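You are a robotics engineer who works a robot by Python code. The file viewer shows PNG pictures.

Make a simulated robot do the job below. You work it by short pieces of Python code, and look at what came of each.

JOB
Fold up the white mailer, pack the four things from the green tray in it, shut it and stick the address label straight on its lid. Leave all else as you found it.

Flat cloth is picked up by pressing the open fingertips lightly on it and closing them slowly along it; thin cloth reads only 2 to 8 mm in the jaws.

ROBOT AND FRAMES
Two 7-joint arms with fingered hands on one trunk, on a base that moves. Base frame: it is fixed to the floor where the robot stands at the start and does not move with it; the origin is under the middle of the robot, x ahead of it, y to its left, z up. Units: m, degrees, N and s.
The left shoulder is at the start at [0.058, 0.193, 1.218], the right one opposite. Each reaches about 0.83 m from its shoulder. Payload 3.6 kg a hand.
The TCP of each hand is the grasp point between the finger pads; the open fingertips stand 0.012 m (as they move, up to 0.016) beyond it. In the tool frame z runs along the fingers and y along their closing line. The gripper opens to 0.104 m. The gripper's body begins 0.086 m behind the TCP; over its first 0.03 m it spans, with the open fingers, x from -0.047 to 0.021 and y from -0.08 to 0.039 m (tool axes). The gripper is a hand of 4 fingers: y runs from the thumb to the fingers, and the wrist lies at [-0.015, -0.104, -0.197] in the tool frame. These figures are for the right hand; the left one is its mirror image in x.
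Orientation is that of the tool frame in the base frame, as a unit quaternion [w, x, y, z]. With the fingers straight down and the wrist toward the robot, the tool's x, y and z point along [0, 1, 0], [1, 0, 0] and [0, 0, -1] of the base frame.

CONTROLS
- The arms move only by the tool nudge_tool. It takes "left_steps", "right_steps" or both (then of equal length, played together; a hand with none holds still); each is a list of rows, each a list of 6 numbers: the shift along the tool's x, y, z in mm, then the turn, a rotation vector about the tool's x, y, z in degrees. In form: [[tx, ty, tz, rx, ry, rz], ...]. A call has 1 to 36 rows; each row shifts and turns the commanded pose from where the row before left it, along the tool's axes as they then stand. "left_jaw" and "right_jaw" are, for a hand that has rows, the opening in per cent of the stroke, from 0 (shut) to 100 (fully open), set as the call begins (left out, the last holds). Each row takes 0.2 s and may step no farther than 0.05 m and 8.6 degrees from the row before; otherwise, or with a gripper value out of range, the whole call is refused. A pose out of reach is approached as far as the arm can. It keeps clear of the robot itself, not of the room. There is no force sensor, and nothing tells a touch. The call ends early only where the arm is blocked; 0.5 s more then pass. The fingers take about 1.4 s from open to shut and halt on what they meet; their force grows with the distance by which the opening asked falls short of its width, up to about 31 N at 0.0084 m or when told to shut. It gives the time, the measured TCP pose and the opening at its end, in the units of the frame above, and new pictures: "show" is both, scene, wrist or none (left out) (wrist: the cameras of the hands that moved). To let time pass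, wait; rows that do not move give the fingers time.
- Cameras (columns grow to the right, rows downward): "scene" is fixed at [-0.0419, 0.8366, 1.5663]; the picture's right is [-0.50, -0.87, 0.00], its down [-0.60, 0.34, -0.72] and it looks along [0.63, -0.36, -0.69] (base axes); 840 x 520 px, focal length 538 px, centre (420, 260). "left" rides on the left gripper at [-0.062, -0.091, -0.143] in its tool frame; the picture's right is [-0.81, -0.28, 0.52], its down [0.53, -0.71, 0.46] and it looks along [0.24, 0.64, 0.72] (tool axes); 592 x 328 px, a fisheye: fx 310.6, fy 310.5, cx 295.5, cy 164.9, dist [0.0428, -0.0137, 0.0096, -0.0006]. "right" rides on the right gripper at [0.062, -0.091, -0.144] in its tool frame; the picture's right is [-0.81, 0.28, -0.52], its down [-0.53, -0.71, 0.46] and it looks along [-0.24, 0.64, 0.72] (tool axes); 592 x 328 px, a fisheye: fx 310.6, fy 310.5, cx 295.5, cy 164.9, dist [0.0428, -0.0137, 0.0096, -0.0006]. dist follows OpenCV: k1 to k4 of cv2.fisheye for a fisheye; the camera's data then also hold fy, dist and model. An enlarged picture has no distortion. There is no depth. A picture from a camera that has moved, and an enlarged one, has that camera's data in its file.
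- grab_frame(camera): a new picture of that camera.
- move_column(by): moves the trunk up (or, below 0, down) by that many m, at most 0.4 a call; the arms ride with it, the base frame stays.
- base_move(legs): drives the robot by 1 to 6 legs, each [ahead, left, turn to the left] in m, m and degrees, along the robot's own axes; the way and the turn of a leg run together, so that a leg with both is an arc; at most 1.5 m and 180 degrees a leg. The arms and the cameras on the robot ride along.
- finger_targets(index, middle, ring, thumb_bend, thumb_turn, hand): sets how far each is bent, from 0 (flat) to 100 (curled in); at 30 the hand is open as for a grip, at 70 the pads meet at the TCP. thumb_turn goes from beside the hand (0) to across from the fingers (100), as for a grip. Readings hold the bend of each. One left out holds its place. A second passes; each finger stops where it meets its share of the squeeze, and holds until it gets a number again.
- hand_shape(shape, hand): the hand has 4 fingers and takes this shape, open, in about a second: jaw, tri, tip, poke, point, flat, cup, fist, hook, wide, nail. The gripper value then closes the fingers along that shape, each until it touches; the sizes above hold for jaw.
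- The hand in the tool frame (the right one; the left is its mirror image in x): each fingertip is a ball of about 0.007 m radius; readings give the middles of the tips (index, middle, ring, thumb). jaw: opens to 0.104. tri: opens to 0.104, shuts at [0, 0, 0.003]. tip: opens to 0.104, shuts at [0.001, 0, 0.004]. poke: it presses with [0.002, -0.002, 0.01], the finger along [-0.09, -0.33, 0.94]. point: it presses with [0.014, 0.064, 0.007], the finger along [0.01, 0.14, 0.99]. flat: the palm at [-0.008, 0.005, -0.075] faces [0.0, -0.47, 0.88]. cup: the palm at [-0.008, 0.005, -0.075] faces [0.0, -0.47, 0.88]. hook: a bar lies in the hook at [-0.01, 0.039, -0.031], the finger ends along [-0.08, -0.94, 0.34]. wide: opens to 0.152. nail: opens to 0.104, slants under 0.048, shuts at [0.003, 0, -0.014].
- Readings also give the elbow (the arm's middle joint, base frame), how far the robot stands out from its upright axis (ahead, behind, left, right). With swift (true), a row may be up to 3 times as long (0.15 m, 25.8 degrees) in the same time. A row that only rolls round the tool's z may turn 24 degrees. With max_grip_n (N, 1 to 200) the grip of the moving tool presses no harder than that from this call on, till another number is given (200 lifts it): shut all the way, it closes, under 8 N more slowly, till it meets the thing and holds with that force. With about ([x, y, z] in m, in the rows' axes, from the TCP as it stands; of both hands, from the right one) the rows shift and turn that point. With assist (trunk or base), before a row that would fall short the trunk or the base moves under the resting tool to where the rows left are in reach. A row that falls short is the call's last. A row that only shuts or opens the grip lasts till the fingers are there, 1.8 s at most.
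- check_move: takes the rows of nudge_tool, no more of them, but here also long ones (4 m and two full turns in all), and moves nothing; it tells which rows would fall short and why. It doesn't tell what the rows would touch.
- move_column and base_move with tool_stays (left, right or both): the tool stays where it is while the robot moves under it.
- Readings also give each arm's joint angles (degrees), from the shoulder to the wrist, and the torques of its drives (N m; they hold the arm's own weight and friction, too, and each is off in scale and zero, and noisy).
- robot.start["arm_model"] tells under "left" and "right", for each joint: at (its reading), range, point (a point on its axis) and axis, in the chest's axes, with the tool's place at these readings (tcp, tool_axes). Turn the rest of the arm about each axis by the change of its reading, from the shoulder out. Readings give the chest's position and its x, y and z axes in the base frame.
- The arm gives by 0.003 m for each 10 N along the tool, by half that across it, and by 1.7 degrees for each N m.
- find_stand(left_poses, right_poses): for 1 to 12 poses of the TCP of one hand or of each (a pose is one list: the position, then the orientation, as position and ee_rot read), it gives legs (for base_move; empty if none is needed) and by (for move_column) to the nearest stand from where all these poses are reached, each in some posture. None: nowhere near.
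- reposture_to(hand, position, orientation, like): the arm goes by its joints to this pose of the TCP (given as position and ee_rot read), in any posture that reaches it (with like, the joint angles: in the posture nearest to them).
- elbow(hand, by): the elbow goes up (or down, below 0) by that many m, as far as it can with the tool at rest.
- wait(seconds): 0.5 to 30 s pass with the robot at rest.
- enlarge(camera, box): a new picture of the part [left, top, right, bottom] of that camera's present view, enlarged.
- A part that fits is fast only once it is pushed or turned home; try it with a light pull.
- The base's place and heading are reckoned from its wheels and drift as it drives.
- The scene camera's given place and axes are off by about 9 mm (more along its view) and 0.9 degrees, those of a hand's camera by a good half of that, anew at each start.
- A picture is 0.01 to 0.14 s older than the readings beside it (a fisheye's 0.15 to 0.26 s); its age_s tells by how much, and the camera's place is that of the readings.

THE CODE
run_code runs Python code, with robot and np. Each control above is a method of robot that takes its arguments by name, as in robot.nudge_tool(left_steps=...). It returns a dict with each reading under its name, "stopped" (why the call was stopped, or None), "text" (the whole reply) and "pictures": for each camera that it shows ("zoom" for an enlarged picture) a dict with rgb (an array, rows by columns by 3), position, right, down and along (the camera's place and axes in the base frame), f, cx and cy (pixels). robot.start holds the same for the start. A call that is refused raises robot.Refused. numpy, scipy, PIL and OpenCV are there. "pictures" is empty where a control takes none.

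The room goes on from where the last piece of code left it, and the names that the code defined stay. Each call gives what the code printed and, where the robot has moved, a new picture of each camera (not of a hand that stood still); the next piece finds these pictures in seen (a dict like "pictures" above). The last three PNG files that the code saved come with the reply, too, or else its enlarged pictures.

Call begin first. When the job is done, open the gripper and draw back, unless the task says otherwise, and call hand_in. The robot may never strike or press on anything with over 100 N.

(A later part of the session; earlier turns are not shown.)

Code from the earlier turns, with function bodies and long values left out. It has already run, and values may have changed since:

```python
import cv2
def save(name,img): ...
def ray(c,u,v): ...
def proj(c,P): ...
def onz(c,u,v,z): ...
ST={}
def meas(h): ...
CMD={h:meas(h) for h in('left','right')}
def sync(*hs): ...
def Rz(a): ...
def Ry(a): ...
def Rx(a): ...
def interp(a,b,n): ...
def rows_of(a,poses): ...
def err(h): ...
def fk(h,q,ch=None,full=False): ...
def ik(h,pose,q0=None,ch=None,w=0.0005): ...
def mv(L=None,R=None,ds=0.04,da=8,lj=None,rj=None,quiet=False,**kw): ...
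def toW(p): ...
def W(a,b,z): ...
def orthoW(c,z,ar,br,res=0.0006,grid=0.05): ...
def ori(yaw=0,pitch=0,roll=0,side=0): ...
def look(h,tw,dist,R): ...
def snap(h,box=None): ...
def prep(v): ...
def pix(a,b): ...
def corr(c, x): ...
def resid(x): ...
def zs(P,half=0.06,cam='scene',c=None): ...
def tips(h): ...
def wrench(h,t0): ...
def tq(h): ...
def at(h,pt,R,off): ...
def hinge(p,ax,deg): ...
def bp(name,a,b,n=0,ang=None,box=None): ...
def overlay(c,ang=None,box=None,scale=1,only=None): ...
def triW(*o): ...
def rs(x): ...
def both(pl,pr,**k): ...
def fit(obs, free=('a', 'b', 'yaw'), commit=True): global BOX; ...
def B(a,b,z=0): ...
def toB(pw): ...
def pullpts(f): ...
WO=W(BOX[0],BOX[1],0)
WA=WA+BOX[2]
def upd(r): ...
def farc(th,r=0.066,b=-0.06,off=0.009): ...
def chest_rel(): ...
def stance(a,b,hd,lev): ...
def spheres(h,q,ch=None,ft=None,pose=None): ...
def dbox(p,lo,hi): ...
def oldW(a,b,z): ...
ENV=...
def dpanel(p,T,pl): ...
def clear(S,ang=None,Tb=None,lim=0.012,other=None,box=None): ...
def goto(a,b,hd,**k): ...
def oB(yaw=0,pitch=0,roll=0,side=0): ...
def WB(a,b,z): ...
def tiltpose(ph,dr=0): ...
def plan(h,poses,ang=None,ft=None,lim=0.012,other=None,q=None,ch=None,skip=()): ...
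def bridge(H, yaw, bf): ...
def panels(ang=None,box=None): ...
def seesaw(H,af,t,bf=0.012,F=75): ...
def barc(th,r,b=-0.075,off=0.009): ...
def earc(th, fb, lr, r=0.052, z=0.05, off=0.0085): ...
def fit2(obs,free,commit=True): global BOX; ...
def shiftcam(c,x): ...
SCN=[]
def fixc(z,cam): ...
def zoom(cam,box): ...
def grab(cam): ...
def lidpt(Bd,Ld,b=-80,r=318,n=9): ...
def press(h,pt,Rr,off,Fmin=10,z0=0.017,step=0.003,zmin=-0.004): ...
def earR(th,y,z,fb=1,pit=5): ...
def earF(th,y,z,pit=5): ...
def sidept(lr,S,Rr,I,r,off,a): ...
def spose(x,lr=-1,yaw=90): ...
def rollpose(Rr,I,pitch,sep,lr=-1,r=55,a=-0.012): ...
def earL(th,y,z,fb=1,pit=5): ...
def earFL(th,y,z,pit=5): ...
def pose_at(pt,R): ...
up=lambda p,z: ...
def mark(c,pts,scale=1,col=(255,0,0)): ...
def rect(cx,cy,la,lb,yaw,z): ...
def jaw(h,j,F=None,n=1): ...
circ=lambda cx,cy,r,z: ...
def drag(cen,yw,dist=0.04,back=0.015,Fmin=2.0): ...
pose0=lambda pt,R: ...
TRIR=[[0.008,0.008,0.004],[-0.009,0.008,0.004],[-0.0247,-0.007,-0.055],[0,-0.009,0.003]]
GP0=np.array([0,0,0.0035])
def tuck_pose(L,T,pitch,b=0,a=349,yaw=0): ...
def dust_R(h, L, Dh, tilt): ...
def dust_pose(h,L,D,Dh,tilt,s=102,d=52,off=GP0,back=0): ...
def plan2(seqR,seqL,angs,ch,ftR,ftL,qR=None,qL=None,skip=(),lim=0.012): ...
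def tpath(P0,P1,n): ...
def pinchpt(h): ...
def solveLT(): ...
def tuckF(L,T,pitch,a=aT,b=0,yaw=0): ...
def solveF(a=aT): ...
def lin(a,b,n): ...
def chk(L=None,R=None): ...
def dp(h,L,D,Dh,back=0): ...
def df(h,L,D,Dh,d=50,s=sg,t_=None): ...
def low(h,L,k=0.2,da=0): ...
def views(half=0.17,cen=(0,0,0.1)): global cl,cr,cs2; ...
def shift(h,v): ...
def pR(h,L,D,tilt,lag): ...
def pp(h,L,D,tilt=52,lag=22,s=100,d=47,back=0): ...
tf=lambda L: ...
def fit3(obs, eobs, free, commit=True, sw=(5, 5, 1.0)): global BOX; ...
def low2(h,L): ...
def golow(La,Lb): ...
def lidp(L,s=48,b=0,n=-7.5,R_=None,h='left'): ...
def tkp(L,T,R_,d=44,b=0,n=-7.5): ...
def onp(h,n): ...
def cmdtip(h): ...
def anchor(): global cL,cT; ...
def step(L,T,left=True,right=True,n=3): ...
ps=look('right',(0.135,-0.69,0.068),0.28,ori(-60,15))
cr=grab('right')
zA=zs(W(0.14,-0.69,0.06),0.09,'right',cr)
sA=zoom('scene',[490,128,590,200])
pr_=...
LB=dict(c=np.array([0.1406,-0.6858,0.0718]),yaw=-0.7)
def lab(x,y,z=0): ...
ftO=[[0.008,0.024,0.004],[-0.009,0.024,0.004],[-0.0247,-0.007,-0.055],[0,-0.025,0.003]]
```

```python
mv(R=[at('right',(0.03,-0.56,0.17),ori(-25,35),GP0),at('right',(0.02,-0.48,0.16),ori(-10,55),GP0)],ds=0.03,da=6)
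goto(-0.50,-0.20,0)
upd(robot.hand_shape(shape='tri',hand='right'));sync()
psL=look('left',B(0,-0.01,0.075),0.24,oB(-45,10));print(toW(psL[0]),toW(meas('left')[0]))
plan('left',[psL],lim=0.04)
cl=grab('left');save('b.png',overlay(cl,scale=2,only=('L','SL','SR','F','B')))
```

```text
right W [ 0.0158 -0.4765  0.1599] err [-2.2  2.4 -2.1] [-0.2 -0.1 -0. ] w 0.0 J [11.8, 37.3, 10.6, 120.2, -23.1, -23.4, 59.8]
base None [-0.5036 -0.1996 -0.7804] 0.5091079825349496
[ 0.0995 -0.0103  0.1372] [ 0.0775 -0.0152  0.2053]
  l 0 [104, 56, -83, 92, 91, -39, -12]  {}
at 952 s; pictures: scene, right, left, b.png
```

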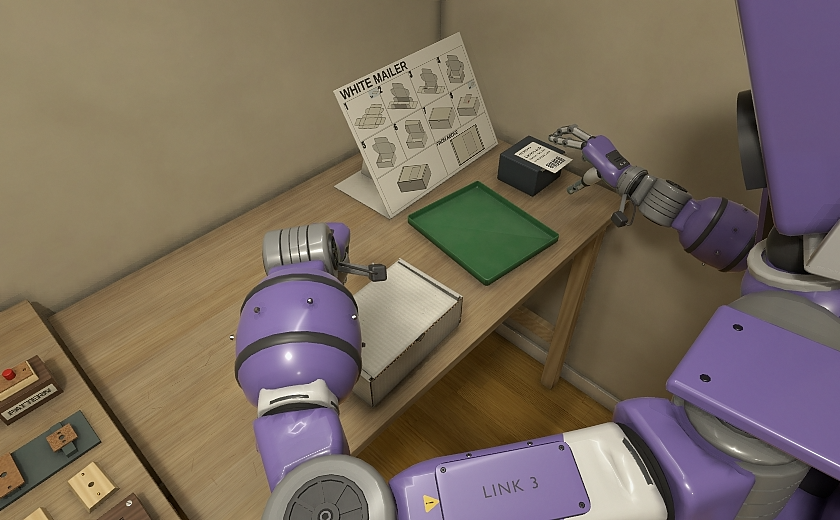

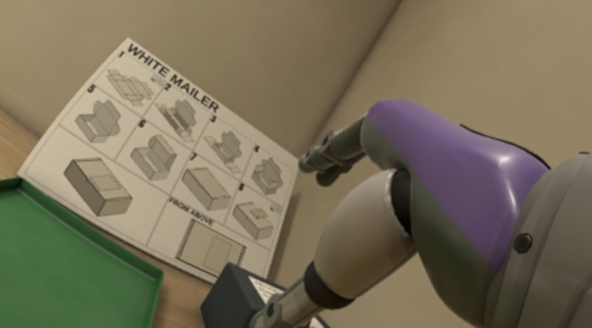

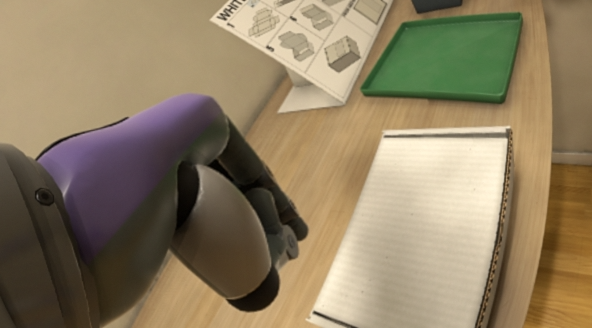

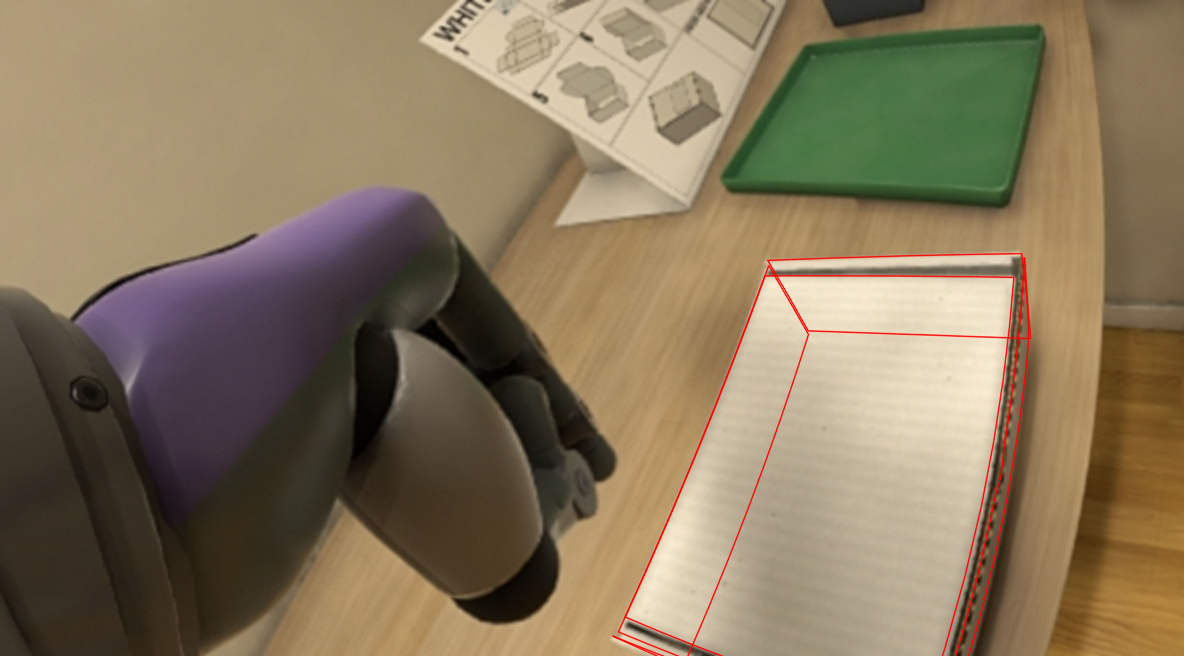

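```python
Rg=ori(-10,69);g=lab(-0.0572+0.0115,0)
pre=at('right',g+[-0.045,0.008,0.003],Rg,GP0);gpz=at('right',g,Rg,GP0)
sq=[at('right',(0.025,-0.63,0.11),ori(-10,63),GP0),pre]
plan('right',sq+[gpz],ft=ftO,lim=0.025)
r=robot.check_move(right_steps=rows_of(CMD['right'],sq+[gpz]));print(r['text'].split('\n')[0][:300])
if 'every row' in r['text']: mv(R=sq,ds=0.015,da=4,rj=36)
cr=grab('right');sA=zs(W(0.1,-0.68,0.06),0.09)
cor=[lab(sx*0.0572,sy*0.0381) for sx,sy in((1,1),(1,-1),(-1,-1),(-1,1))]
save('a.png',mark(cr,cor,2));save('c.png',mark(sA,cor+list(tips('right'))));print(toW(ST['right_elbow']))
```

```text
r 0 [14, 21, 23, 103, -35, 7, 61]  {}
  r 1 [27, 16, 32, 80, -36, 29, 53]  {}
  r 2 [36, 18, 30, 69, -37, 31, 50]  {'midtip-label': 15, 'idxtip-label': 15, 'thumbtip-label': 16, 'idxtip-bar': 16, 'midtip-bar': 16, 'idxtip-disp': 18, 'thumbtip-bar': 20}
every row is in reach
right W [ 0.0454 -0.6757  0.0782] err [-1.6  0.5  2.1] [-0.1  0.   0. ] w 0.0377 J [25.7, 17.5, 29.6, 81.2, -30.7, 27.2, 49.6]
[-0.4188 -0.5003  0.0943]
at 955 s; pictures: scene, right, a.png, c.png
```

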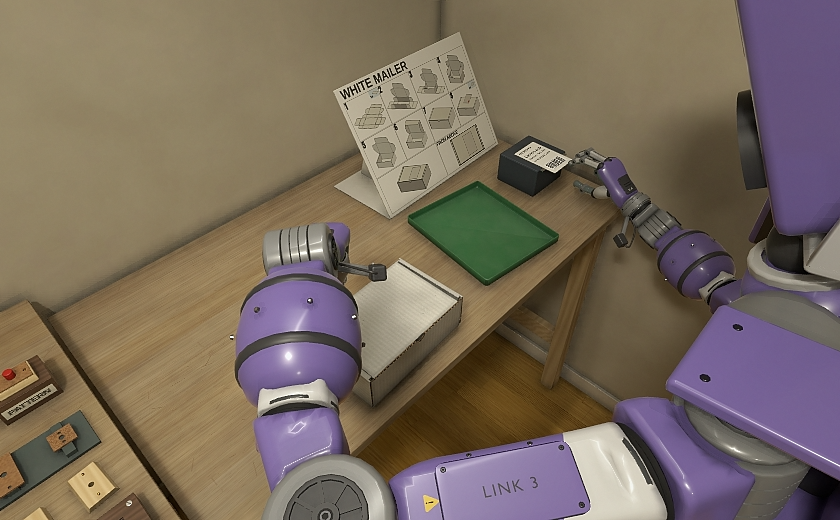

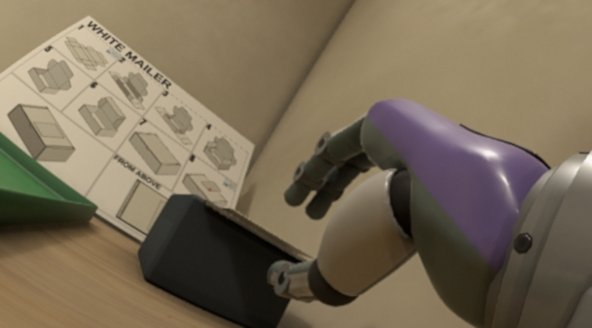

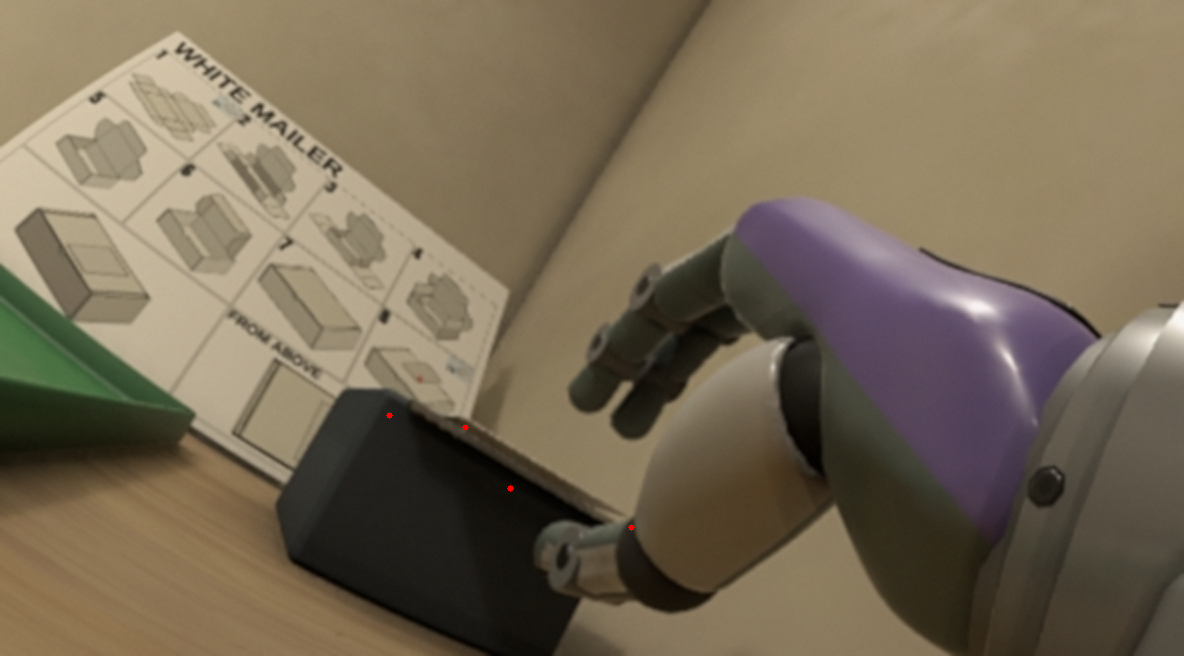

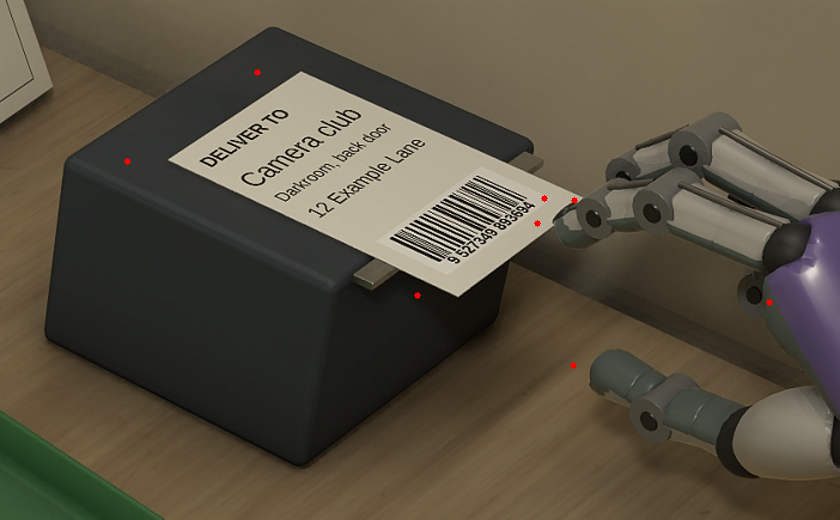

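```python
LB['c'][2]=0.0742;g=lab(-0.0572+0.0115,0)
mv(R=[at('right',g,Rg,GP0)],ds=0.008,rj=20)
upd(robot.wait(seconds=0.5))
cr=grab('right');sA=zs(W(0.1,-0.69,0.06),0.06);zr=zoom('right',[190,150,370,328])
cor=[lab(sx*0.0572,sy*0.0381) for sx,sy in((1,1),(1,-1),(-1,-1),(-1,1))]
save('a.png',mark(zr,cor+list(tips('right'))));save('c.png',sA['rgb']);print(tips('right'))
```

```text
right W [ 0.0902 -0.6832  0.0749] err [-1.9  0.9 -0.6] [-0.1  0.   0. ] w 0.0199 J [34.9, 19.4, 27.3, 70.3, -30.9, 29.2, 47.1]
[[ 0.1016 -0.6768  0.0904]
 [ 0.0987 -0.6934  0.0904]
 [ 0.0325 -0.6988  0.0881]
 [ 0.0863 -0.6822  0.0573]]
at 957 s; pictures: scene, right, a.png, c.png
```

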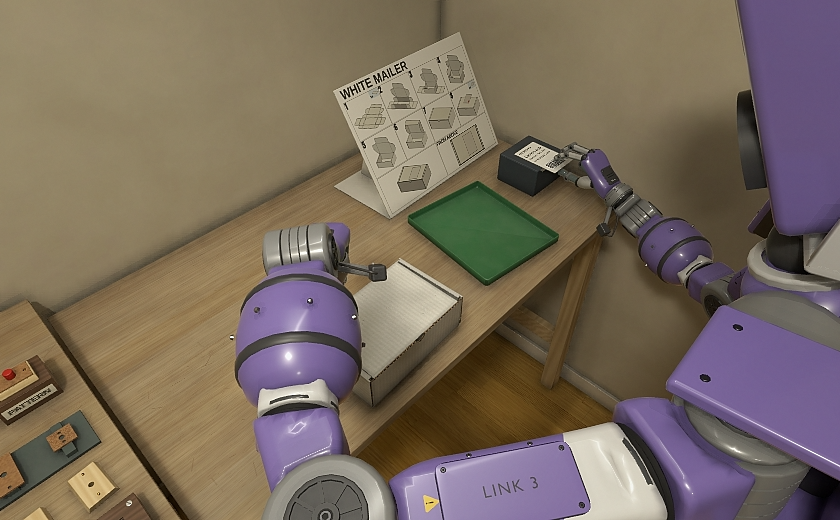

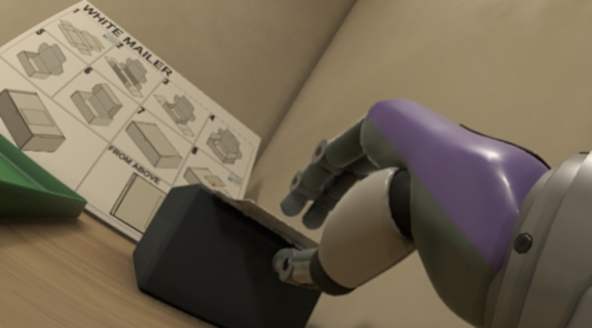

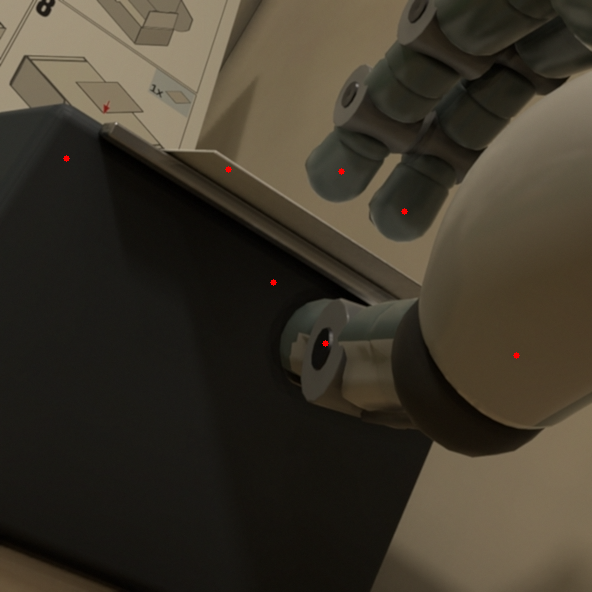

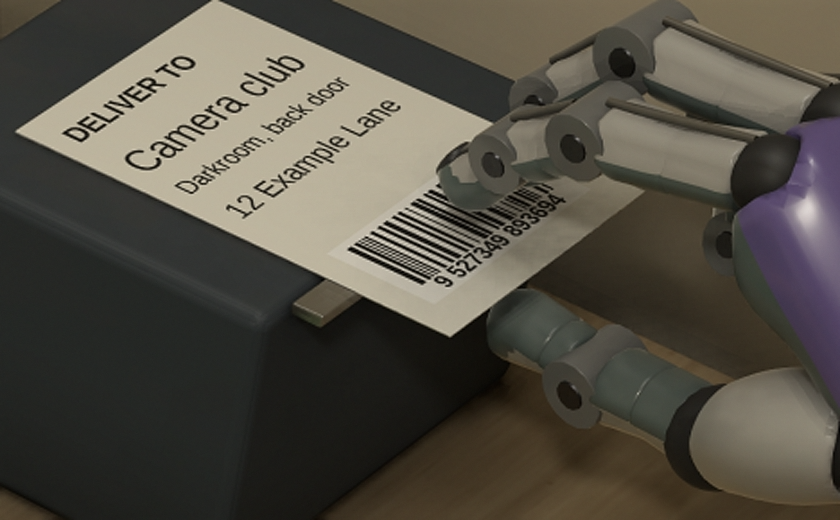

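```python
o,d=ray(zr,216,151);oW=toW(o);dW=d@Rz(WA)
for b_ in(-0.643,-0.647,-0.651): print(b_,np.round((oW+dW*(b_-oW[1])/dW[1])*1000,1))
tp=tips('right');print(proj(sA,W(*tp[0])),proj(sA,W(*tp[3])))
# scene offset from the two visible fingertips
off=((np.array([468,178])-proj(sA,W(*tp[0]))[0])+(np.array([520,321])-proj(sA,W(*tp[3]))[0]))/2;print(off)
print(triW((zr,216,151),(sA,451-off[0],336-off[1])))
print(triW((zr,104,135),(sA,321-off[0],327-off[1])))
```

```text
-0.643 [  82.7 -643.    75.5]
-0.647 [  93.3 -647.    77.7]
-0.651 [ 103.9 -651.    79.8]
[[407.3703 172.099 ]] [[455.021  316.6266]]
[62.8043  5.1372]
(array([  82.3, -642.9,   75.5]), [0.0001, 0.0001])
(array([ 107.1, -631.4,   71.7]), [0.0005, 0.0005])
at 957 s; pictures: none, as the robot has not moved
```

```python
LB['c']=np.array([0.139,-0.6817,0.0755]);g=lab(-0.0572+0.0135,0)+[0.001,0,0.0005]
mv(R=[at('right',g,Rg,GP0)],ds=0.004)
t0=tq('right')
jaw('right',0,12);print(tips('right'),np.round(wrench('right',t0),1))
s0=zs(W(0.13,-0.69,0.06),0.08)
for i in range(4):
    mv(R=[shift('right',(-0.003,0,0.0012))],quiet=True);F=wrench('right',t0);print(np.round(F,1),np.round(err('right')[0],1))
    if np.linalg.norm(F)>9: break
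s1=zs(W(0.13,-0.69,0.06),0.08);save('b.png',s0['rgb']);save('c.png',s1['rgb'])
zr=zoom('right',[190,150,370,328]);save('a.png',zr['rgb'])
```

```text
right W [ 0.092  -0.6803  0.0783] err [-1.2 -0.1  1. ] [ 0.1 -0.  -0.1] w 0.0199 J [34.6, 19.0, 26.9, 71.6, -31.0, 28.2, 47.2]
jaw right 0.0 None
[[ 0.0983 -0.6734  0.0801]
 [ 0.094  -0.6902  0.0812]
 [ 0.0304 -0.6956  0.0913]
 [ 0.0898 -0.6801  0.0705]] [ 1.5 -0.2  0.9]
[-1.1 -0.1  1. ] [-1.2  0.7  1.5]
[ 0.5 -0.   0.8] [-1.1  0.9  0.7]
[ 1.8 -0.3  0.5] [-0.5  1.7  0.1]
[1.4 0.  0.5] [-2.2  1.8  0.8]
at 963 s; pictures: scene, right, b.png, c.png, a.png
```

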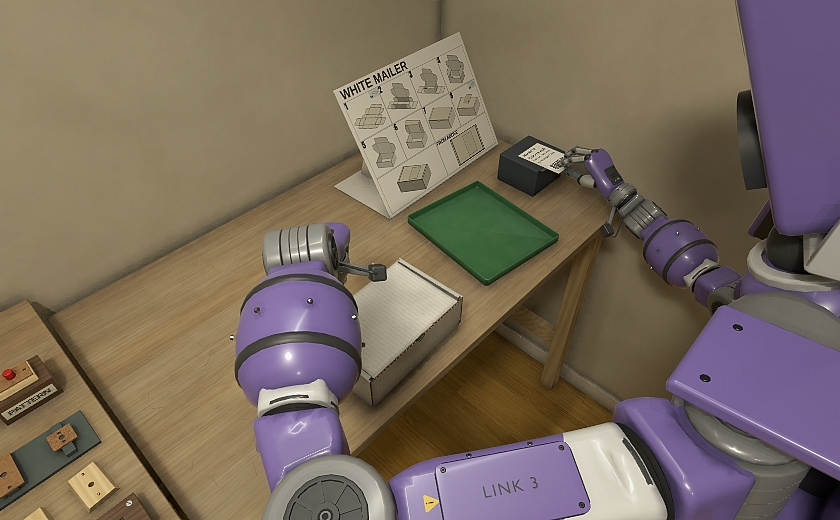

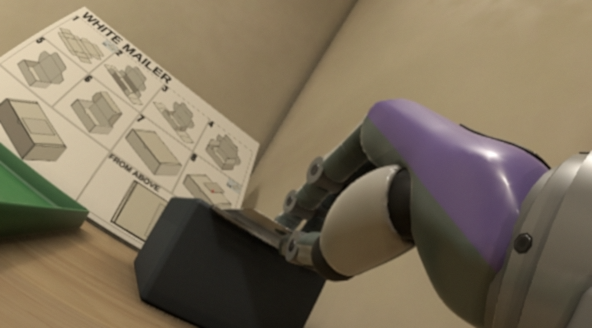

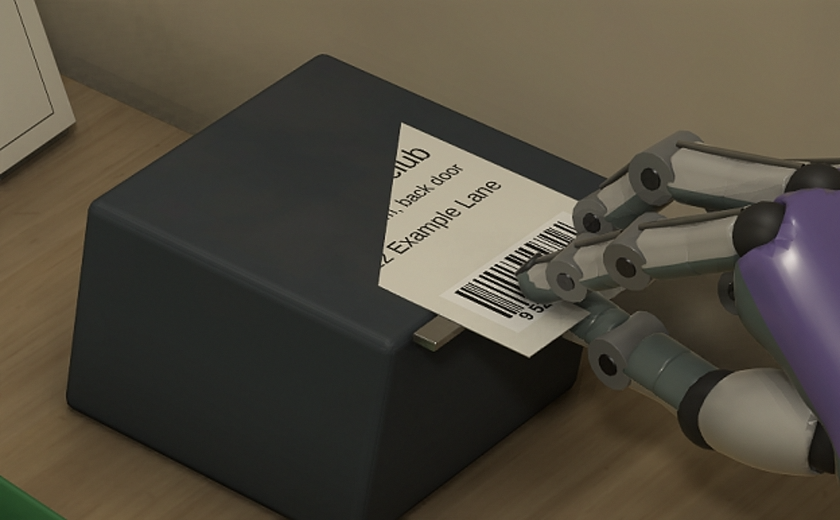

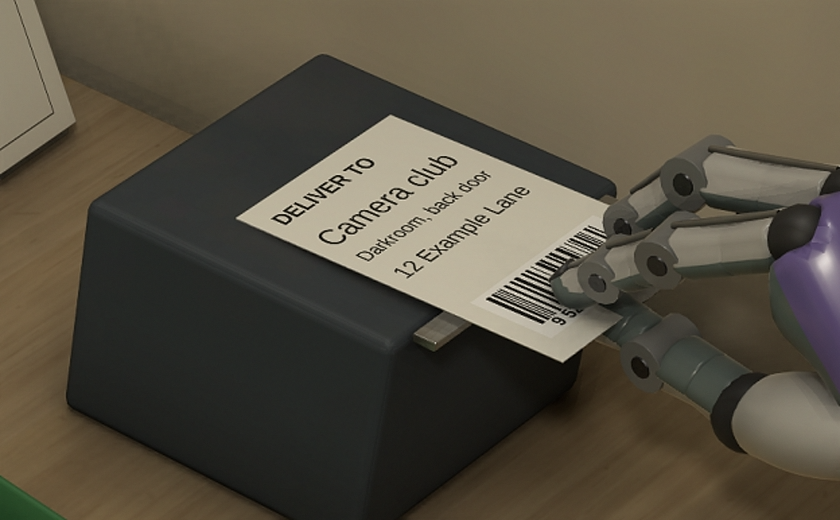

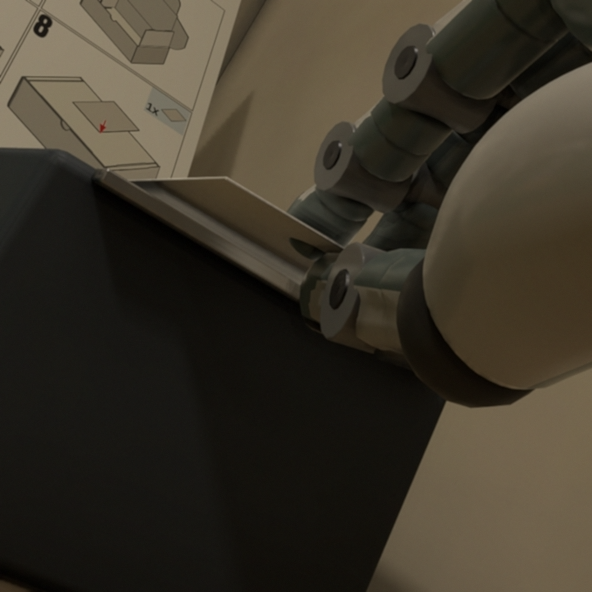

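```python
import inspect
c=grab('right');save('r.png',cv2.resize(c['rgb'],None,fx=2,fy=2,interpolation=cv2.INTER_CUBIC))
z=zs(W(0.38,-0.5,0),0.14);save('z.png',z['rgb'])
s=grab('scene');save('s.png',s['rgb'])
print(tips('right'),ST['right_joint angles'],ST['right_width'])
```

```text
[[ 0.0853 -0.6715  0.0845]
 [ 0.0824 -0.6882  0.0859]
 [ 0.0137 -0.6921  0.1028]
 [ 0.0782 -0.6781  0.0753]] [31.9, 19.1, 27.1, 75.4, -30.6, 26.7, 48.3] 0.0
at 963 s; pictures: r.png, z.png, s.png
```

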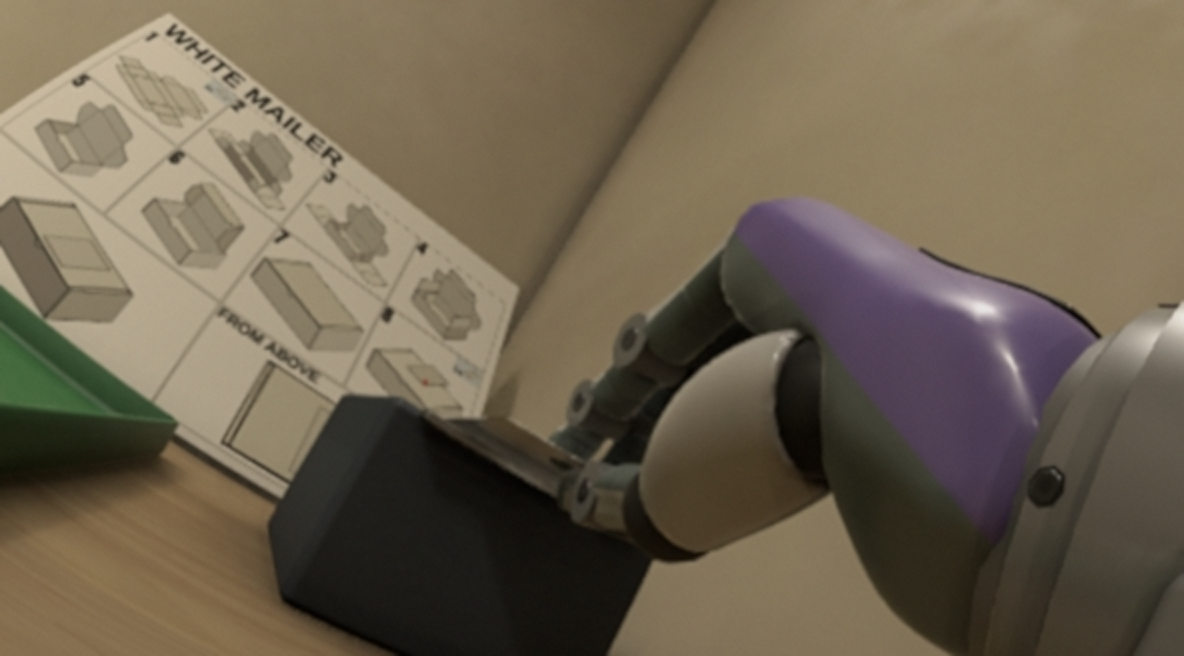

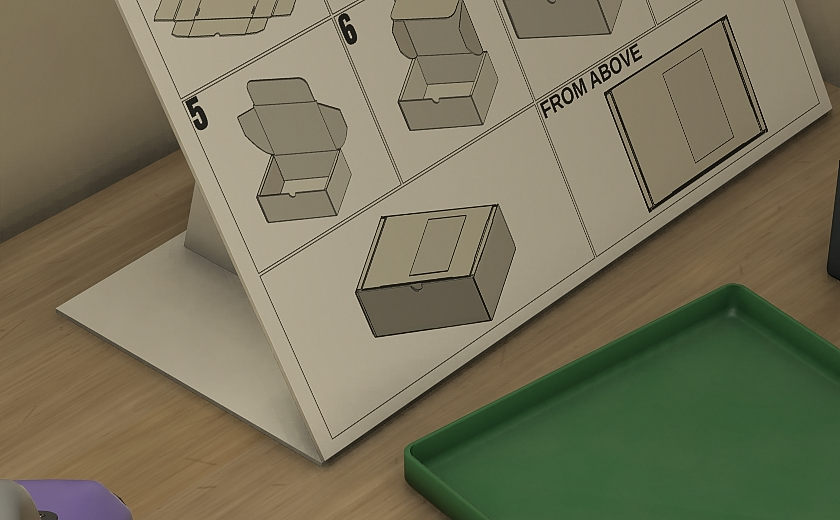

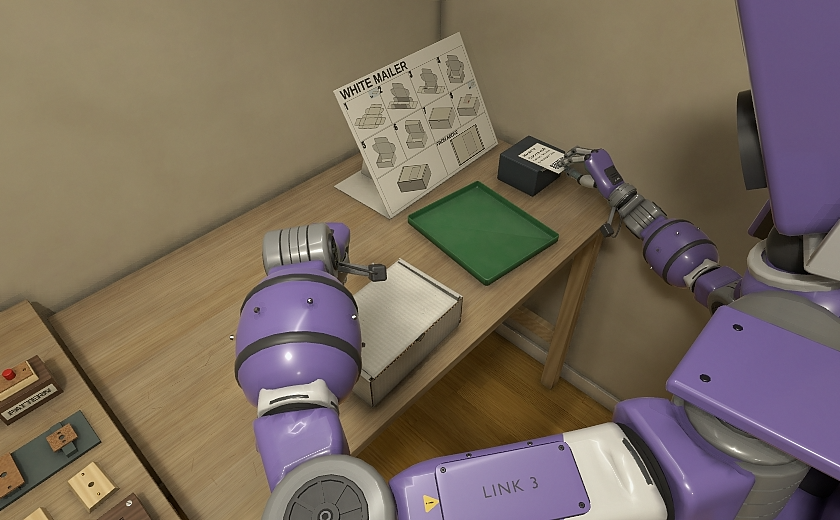

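```python
mv(R=shift('right',[-0.005,0.003,0.03]),ds=0.006)
z=zs(W(0.12,-0.68,0.10),0.08);save('z.png',z['rgb'])
c=grab('right');save('r.png',cv2.resize(c['rgb'],None,fx=2,fy=2,interpolation=cv2.INTER_CUBIC))
```

```text
right W [ 0.0763 -0.6756  0.112 ] err [-0.3  1.9 -0.1] [0.  0.1 0. ] w 0.0 J [28.8, 21.4, 25.5, 83.1, -30.2, 20.4, 51.9]
at 964 s; pictures: scene, right, z.png, r.png
```

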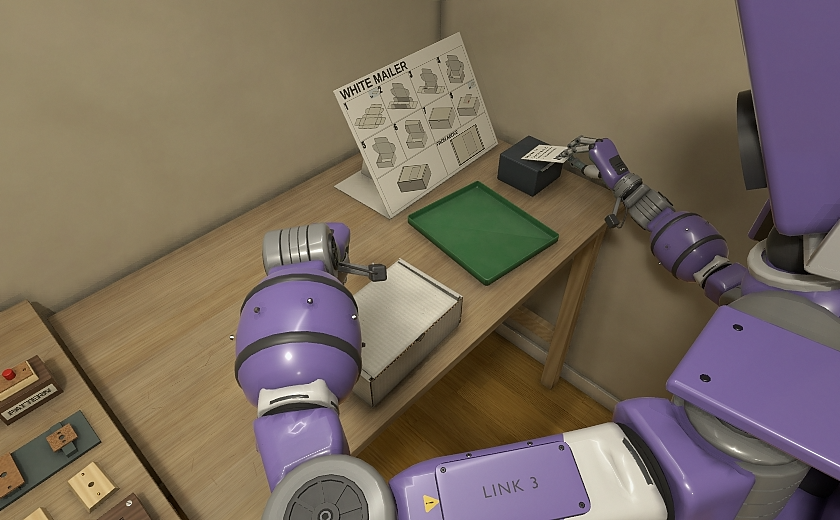

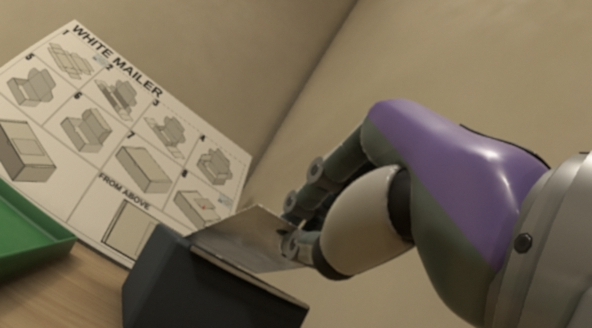

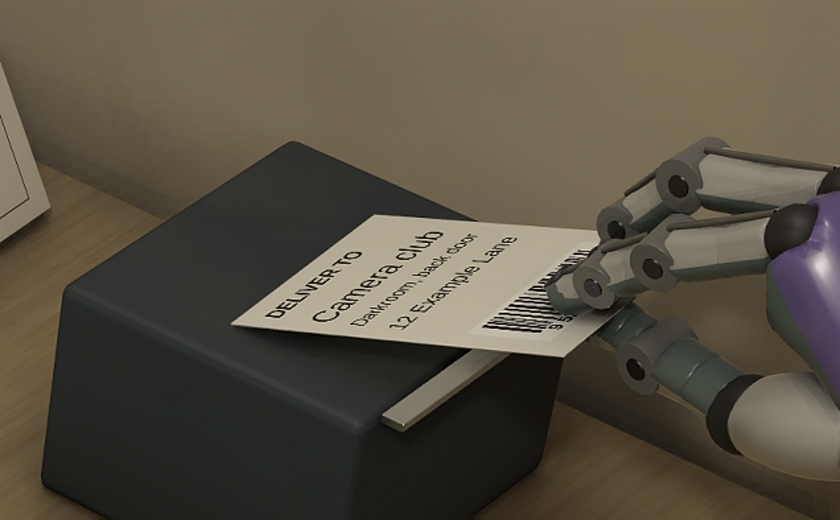

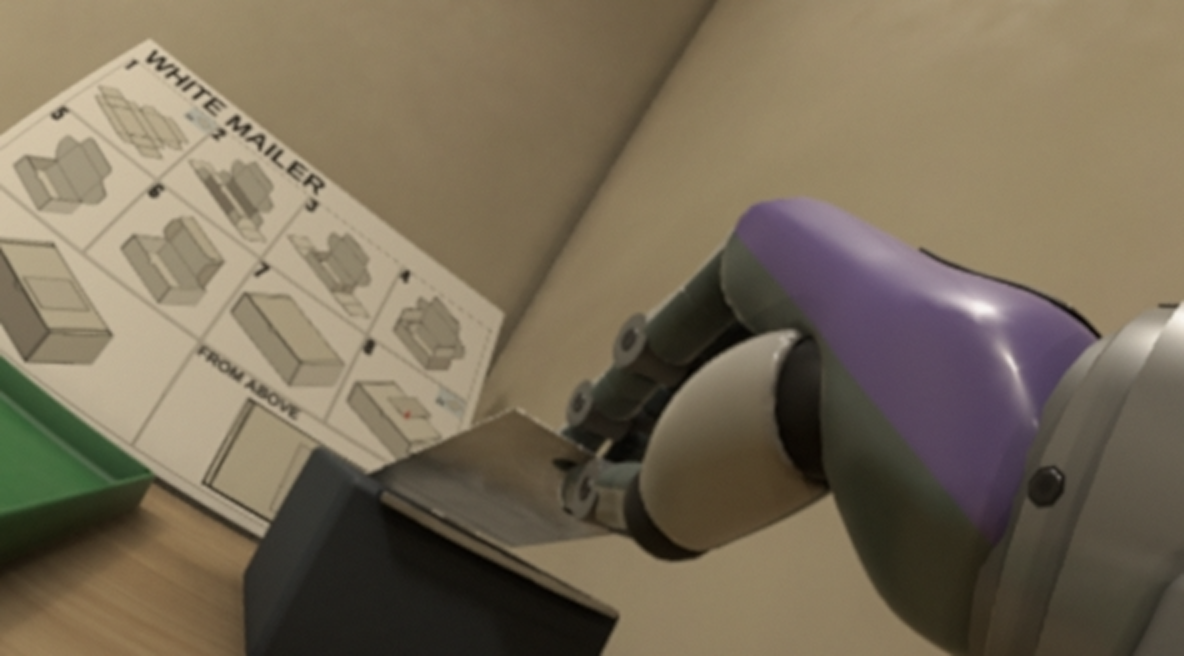

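```python
mv(R=shift('right',[-0.003,0.0,0.025]),ds=0.005)
z=zs(W(0.12,-0.68,0.11),0.08);save('z.png',z['rgb'])
c=grab('right');save('r.png',cv2.resize(c['rgb'],None,fx=2,fy=2,interpolation=cv2.INTER_CUBIC))
```

```text
right W [ 0.0721 -0.6766  0.1364] err [-1.3  0.7 -0.7] [ 0.   0.  -0.1] w 0.0 J [26.7, 24.2, 24.4, 88.3, -29.3, 15.6, 54.6]
at 966 s; pictures: scene, right, z.png, r.png
```

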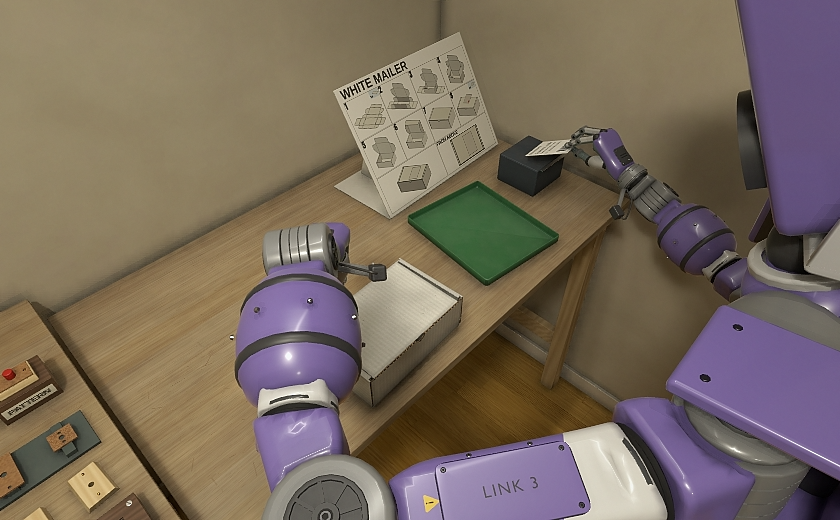

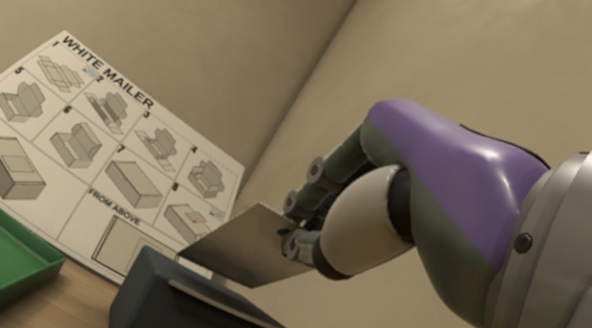

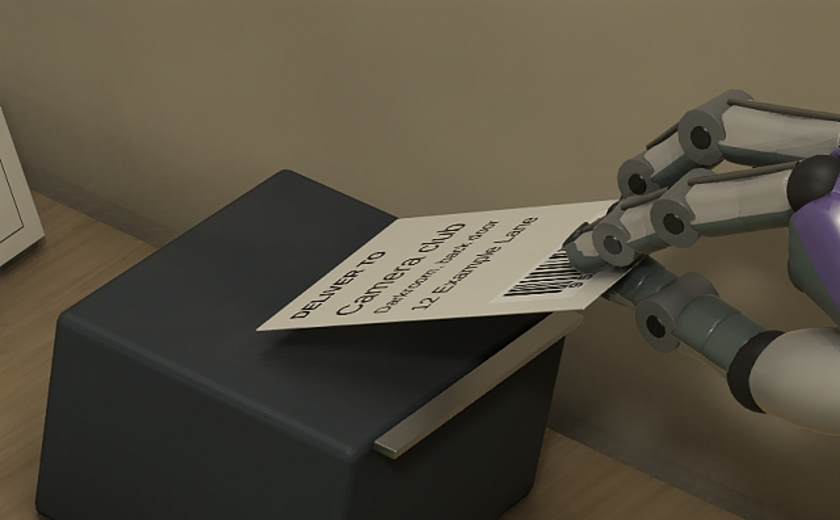

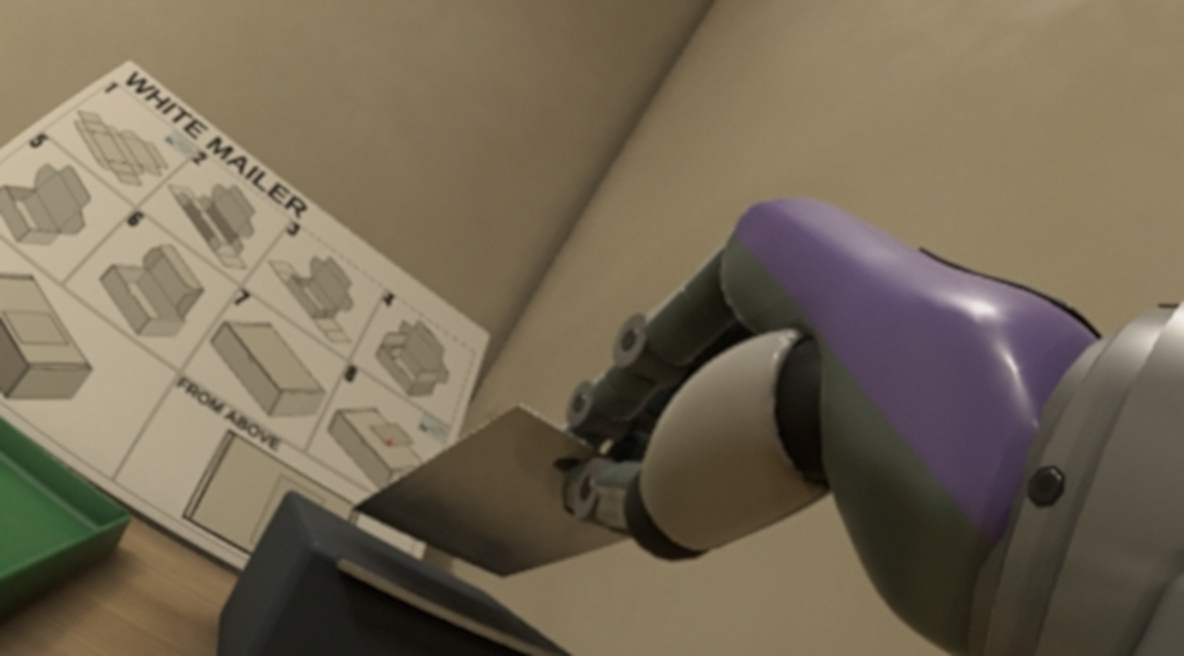

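```python
mv(R=shift('right',[-0.003,0.0,0.02]),ds=0.005)
robot.wait(seconds=0.5)
zS=zs(W(0.12,-0.68,0.13),0.08);save('z.png',zS['rgb'])
c=grab('right');save('r.png',cv2.resize(c['rgb'],None,fx=2,fy=2,interpolation=cv2.INTER_CUBIC))
zR=zoom('right',[160,170,340,310]);save('zr.png',zR['rgb']);print(zR['rgb'].shape)
```

```text
right W [ 0.0691 -0.6759  0.1555] err [-1.4  1.4 -1.6] [-0.1 -0.1 -0.2] w 0.0 J [24.9, 26.4, 23.8, 92.4, -28.5, 11.8, 56.5]
(592, 592, 3)
at 968 s; pictures: scene, right, z.png, r.png, zr.png
```

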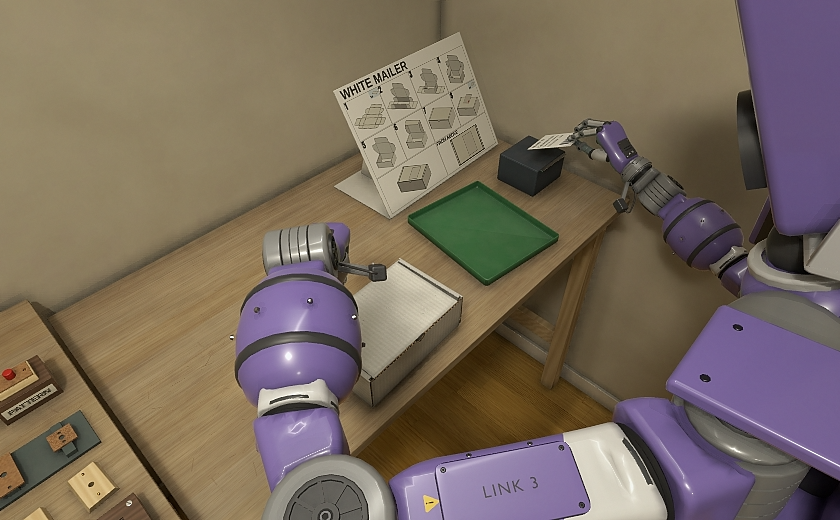

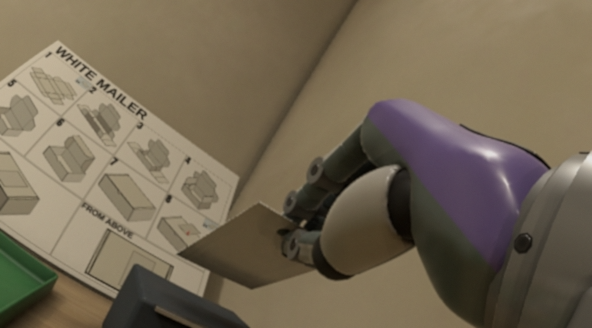

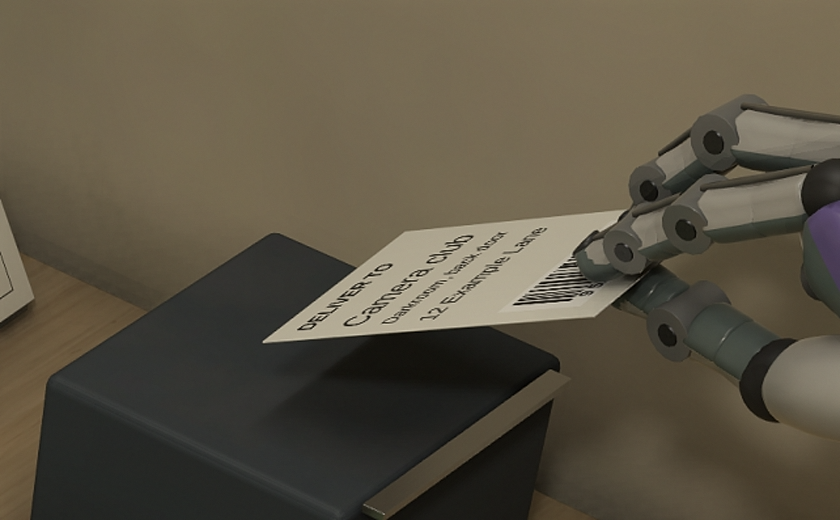

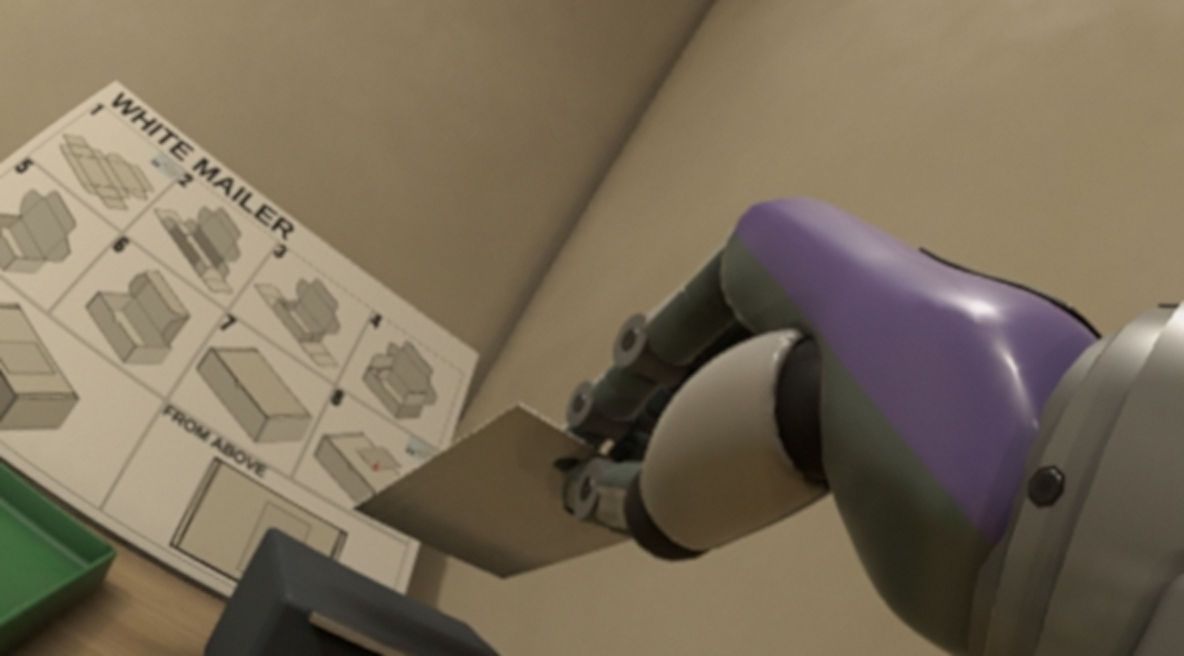

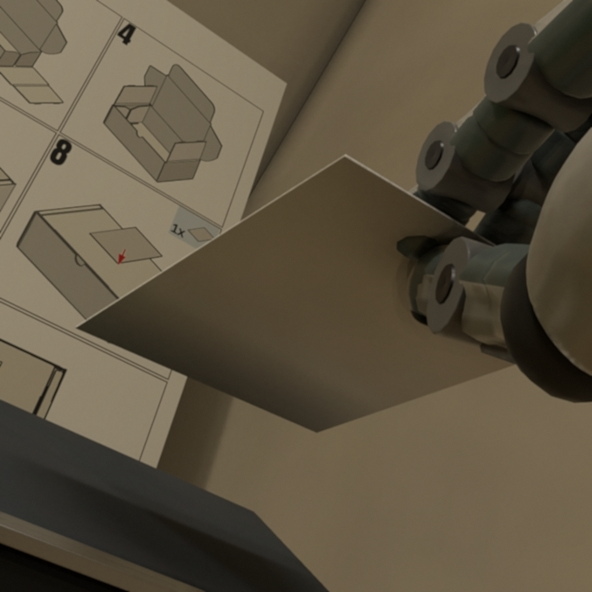

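```python
from scipy.optimize import least_squares
LH,LW=0.057,0.038
LC={'fl':[LH,LW,0],'fr':[LH,-LW,0],'nl':[-LH,LW,0],'nr':[-LH,-LW,0]}
def lpose(x): return np.array(x[:3]),Rz(x[3])@Ry(x[4])@Rx(x[5])
def lpts(x,k): p,R_=lpose(x);return p+R_@np.array(LC[k])
def lfit(obs,eobs=(),x0=None,off=(),w=None):
    # obs: (cam,key,u,v); eobs: (cam,k1,k2,u,v); off: cams that get a free offset
    def res(x):
        r=[]
        def o(c):
            for i,cc in enumerate(off):
                if cc is c: return x[6+3*i:9+3*i]
            return np.zeros(3)
        for c,k,u,v in obs:
            P=W(*(lpts(x,k)+o(c)));d=np.linalg.norm(P-c['position'])
            r+=list((proj(c,P)[0]-[u,v])*d/c['f']*1000)
        for c,k1,k2,u,v in eobs:
            a,b=W(*(lpts(x,k1)+o(c))),W(*(lpts(x,k2)+o(c)));oo,dd=ray(c,u,v)
            n=np.cross(b-a,dd);n/=np.linalg.norm(n);r.append((oo-a)@n*1000)
        r+=list(x[6:]*1000*0.03)
        return np.array(r)
    s=least_squares(res,np.r_[x0,np.zeros(3*len(off))],x_scale=np.r_[[.001]*3,[1]*3,[.001]*3*len(off)])
    print('label',np.round(s.x[:3]*1000,1),np.round(s.x[3:6],2),'off',np.round(s.x[6:]*1000,1),'res',np.round(s.fun,2))
    return s.x[:6]
x0=[0.11,-0.68,0.13,0,28,0]
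oR=[(zR,'fl',78,328),(zR,'nl',345,155),(zR,'fr',317,431)];eR=[(zR,'fr','nr',511,364),(zR,'nl','nr',490,242)]
oS=[(zS,'fl',263,342),(zS,'fr',409,231),(zS,'nl',597,317)];eS=[(zS,'fr','nr',620,210),(zS,'nl','nr',660,266)]
xa=lfit(oR,eR,x0);xb=lfit(oS,eS,x0);xc=lfit(oR+oS,eR+eS,x0,off=[zS])
p,R_=meas('right')
def intool(x):
    pl,Rl=lpose(x);p,R_=meas('right')
    return R_.T@(W(*pl)-p),R_.T@Rz(WA)@Rl
LT=intool(xc);print(LT)
pl,Rl=lpose(xc);print('tips in label frame',np.round((tips('right')-pl)@Rl*1000,1))
```

```text
label [ 116.4 -679.7  134.2] [-0.29 27.41 -2.63] off [] res [-0.09 -0.1   0.07  0.05  0.12  0.13 -0.18  0.1 ]
label [  90.3 -669.   144.7] [-1.95 27.41 -2.88] off [] res [-0.02  0.01  0.01 -0.03  0.04  0.02  0.05 -0.07]
label [ 115.4 -679.1  134.1] [-0.94 27.13 -2.69] off [-18.6  -2.9   2. ] res [ 0.03 -0.16 -0.75 -0.23  0.76  0.29  0.59  0.02 -1.04  0.14  0.56 -0.08 -0.04  0.16  0.08 -0.21 -0.56 -0.09  0.06]
(array([ 0.005 , -0.0034,  0.0507]), array([[ 0.1431,  0.9826,  0.1183],
       [-0.1115, -0.1028,  0.9884],
       [ 0.9834, -0.1547,  0.0949]]))
tips in label frame [[ -46.6    9.1    2.3]
 [ -48.8   -8.4    2.2]
 [-118.5  -11.6  -15. ]
 [ -48.4    1.6   -8.6]]
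at 968 s; pictures: none, as the robot has not moved
```

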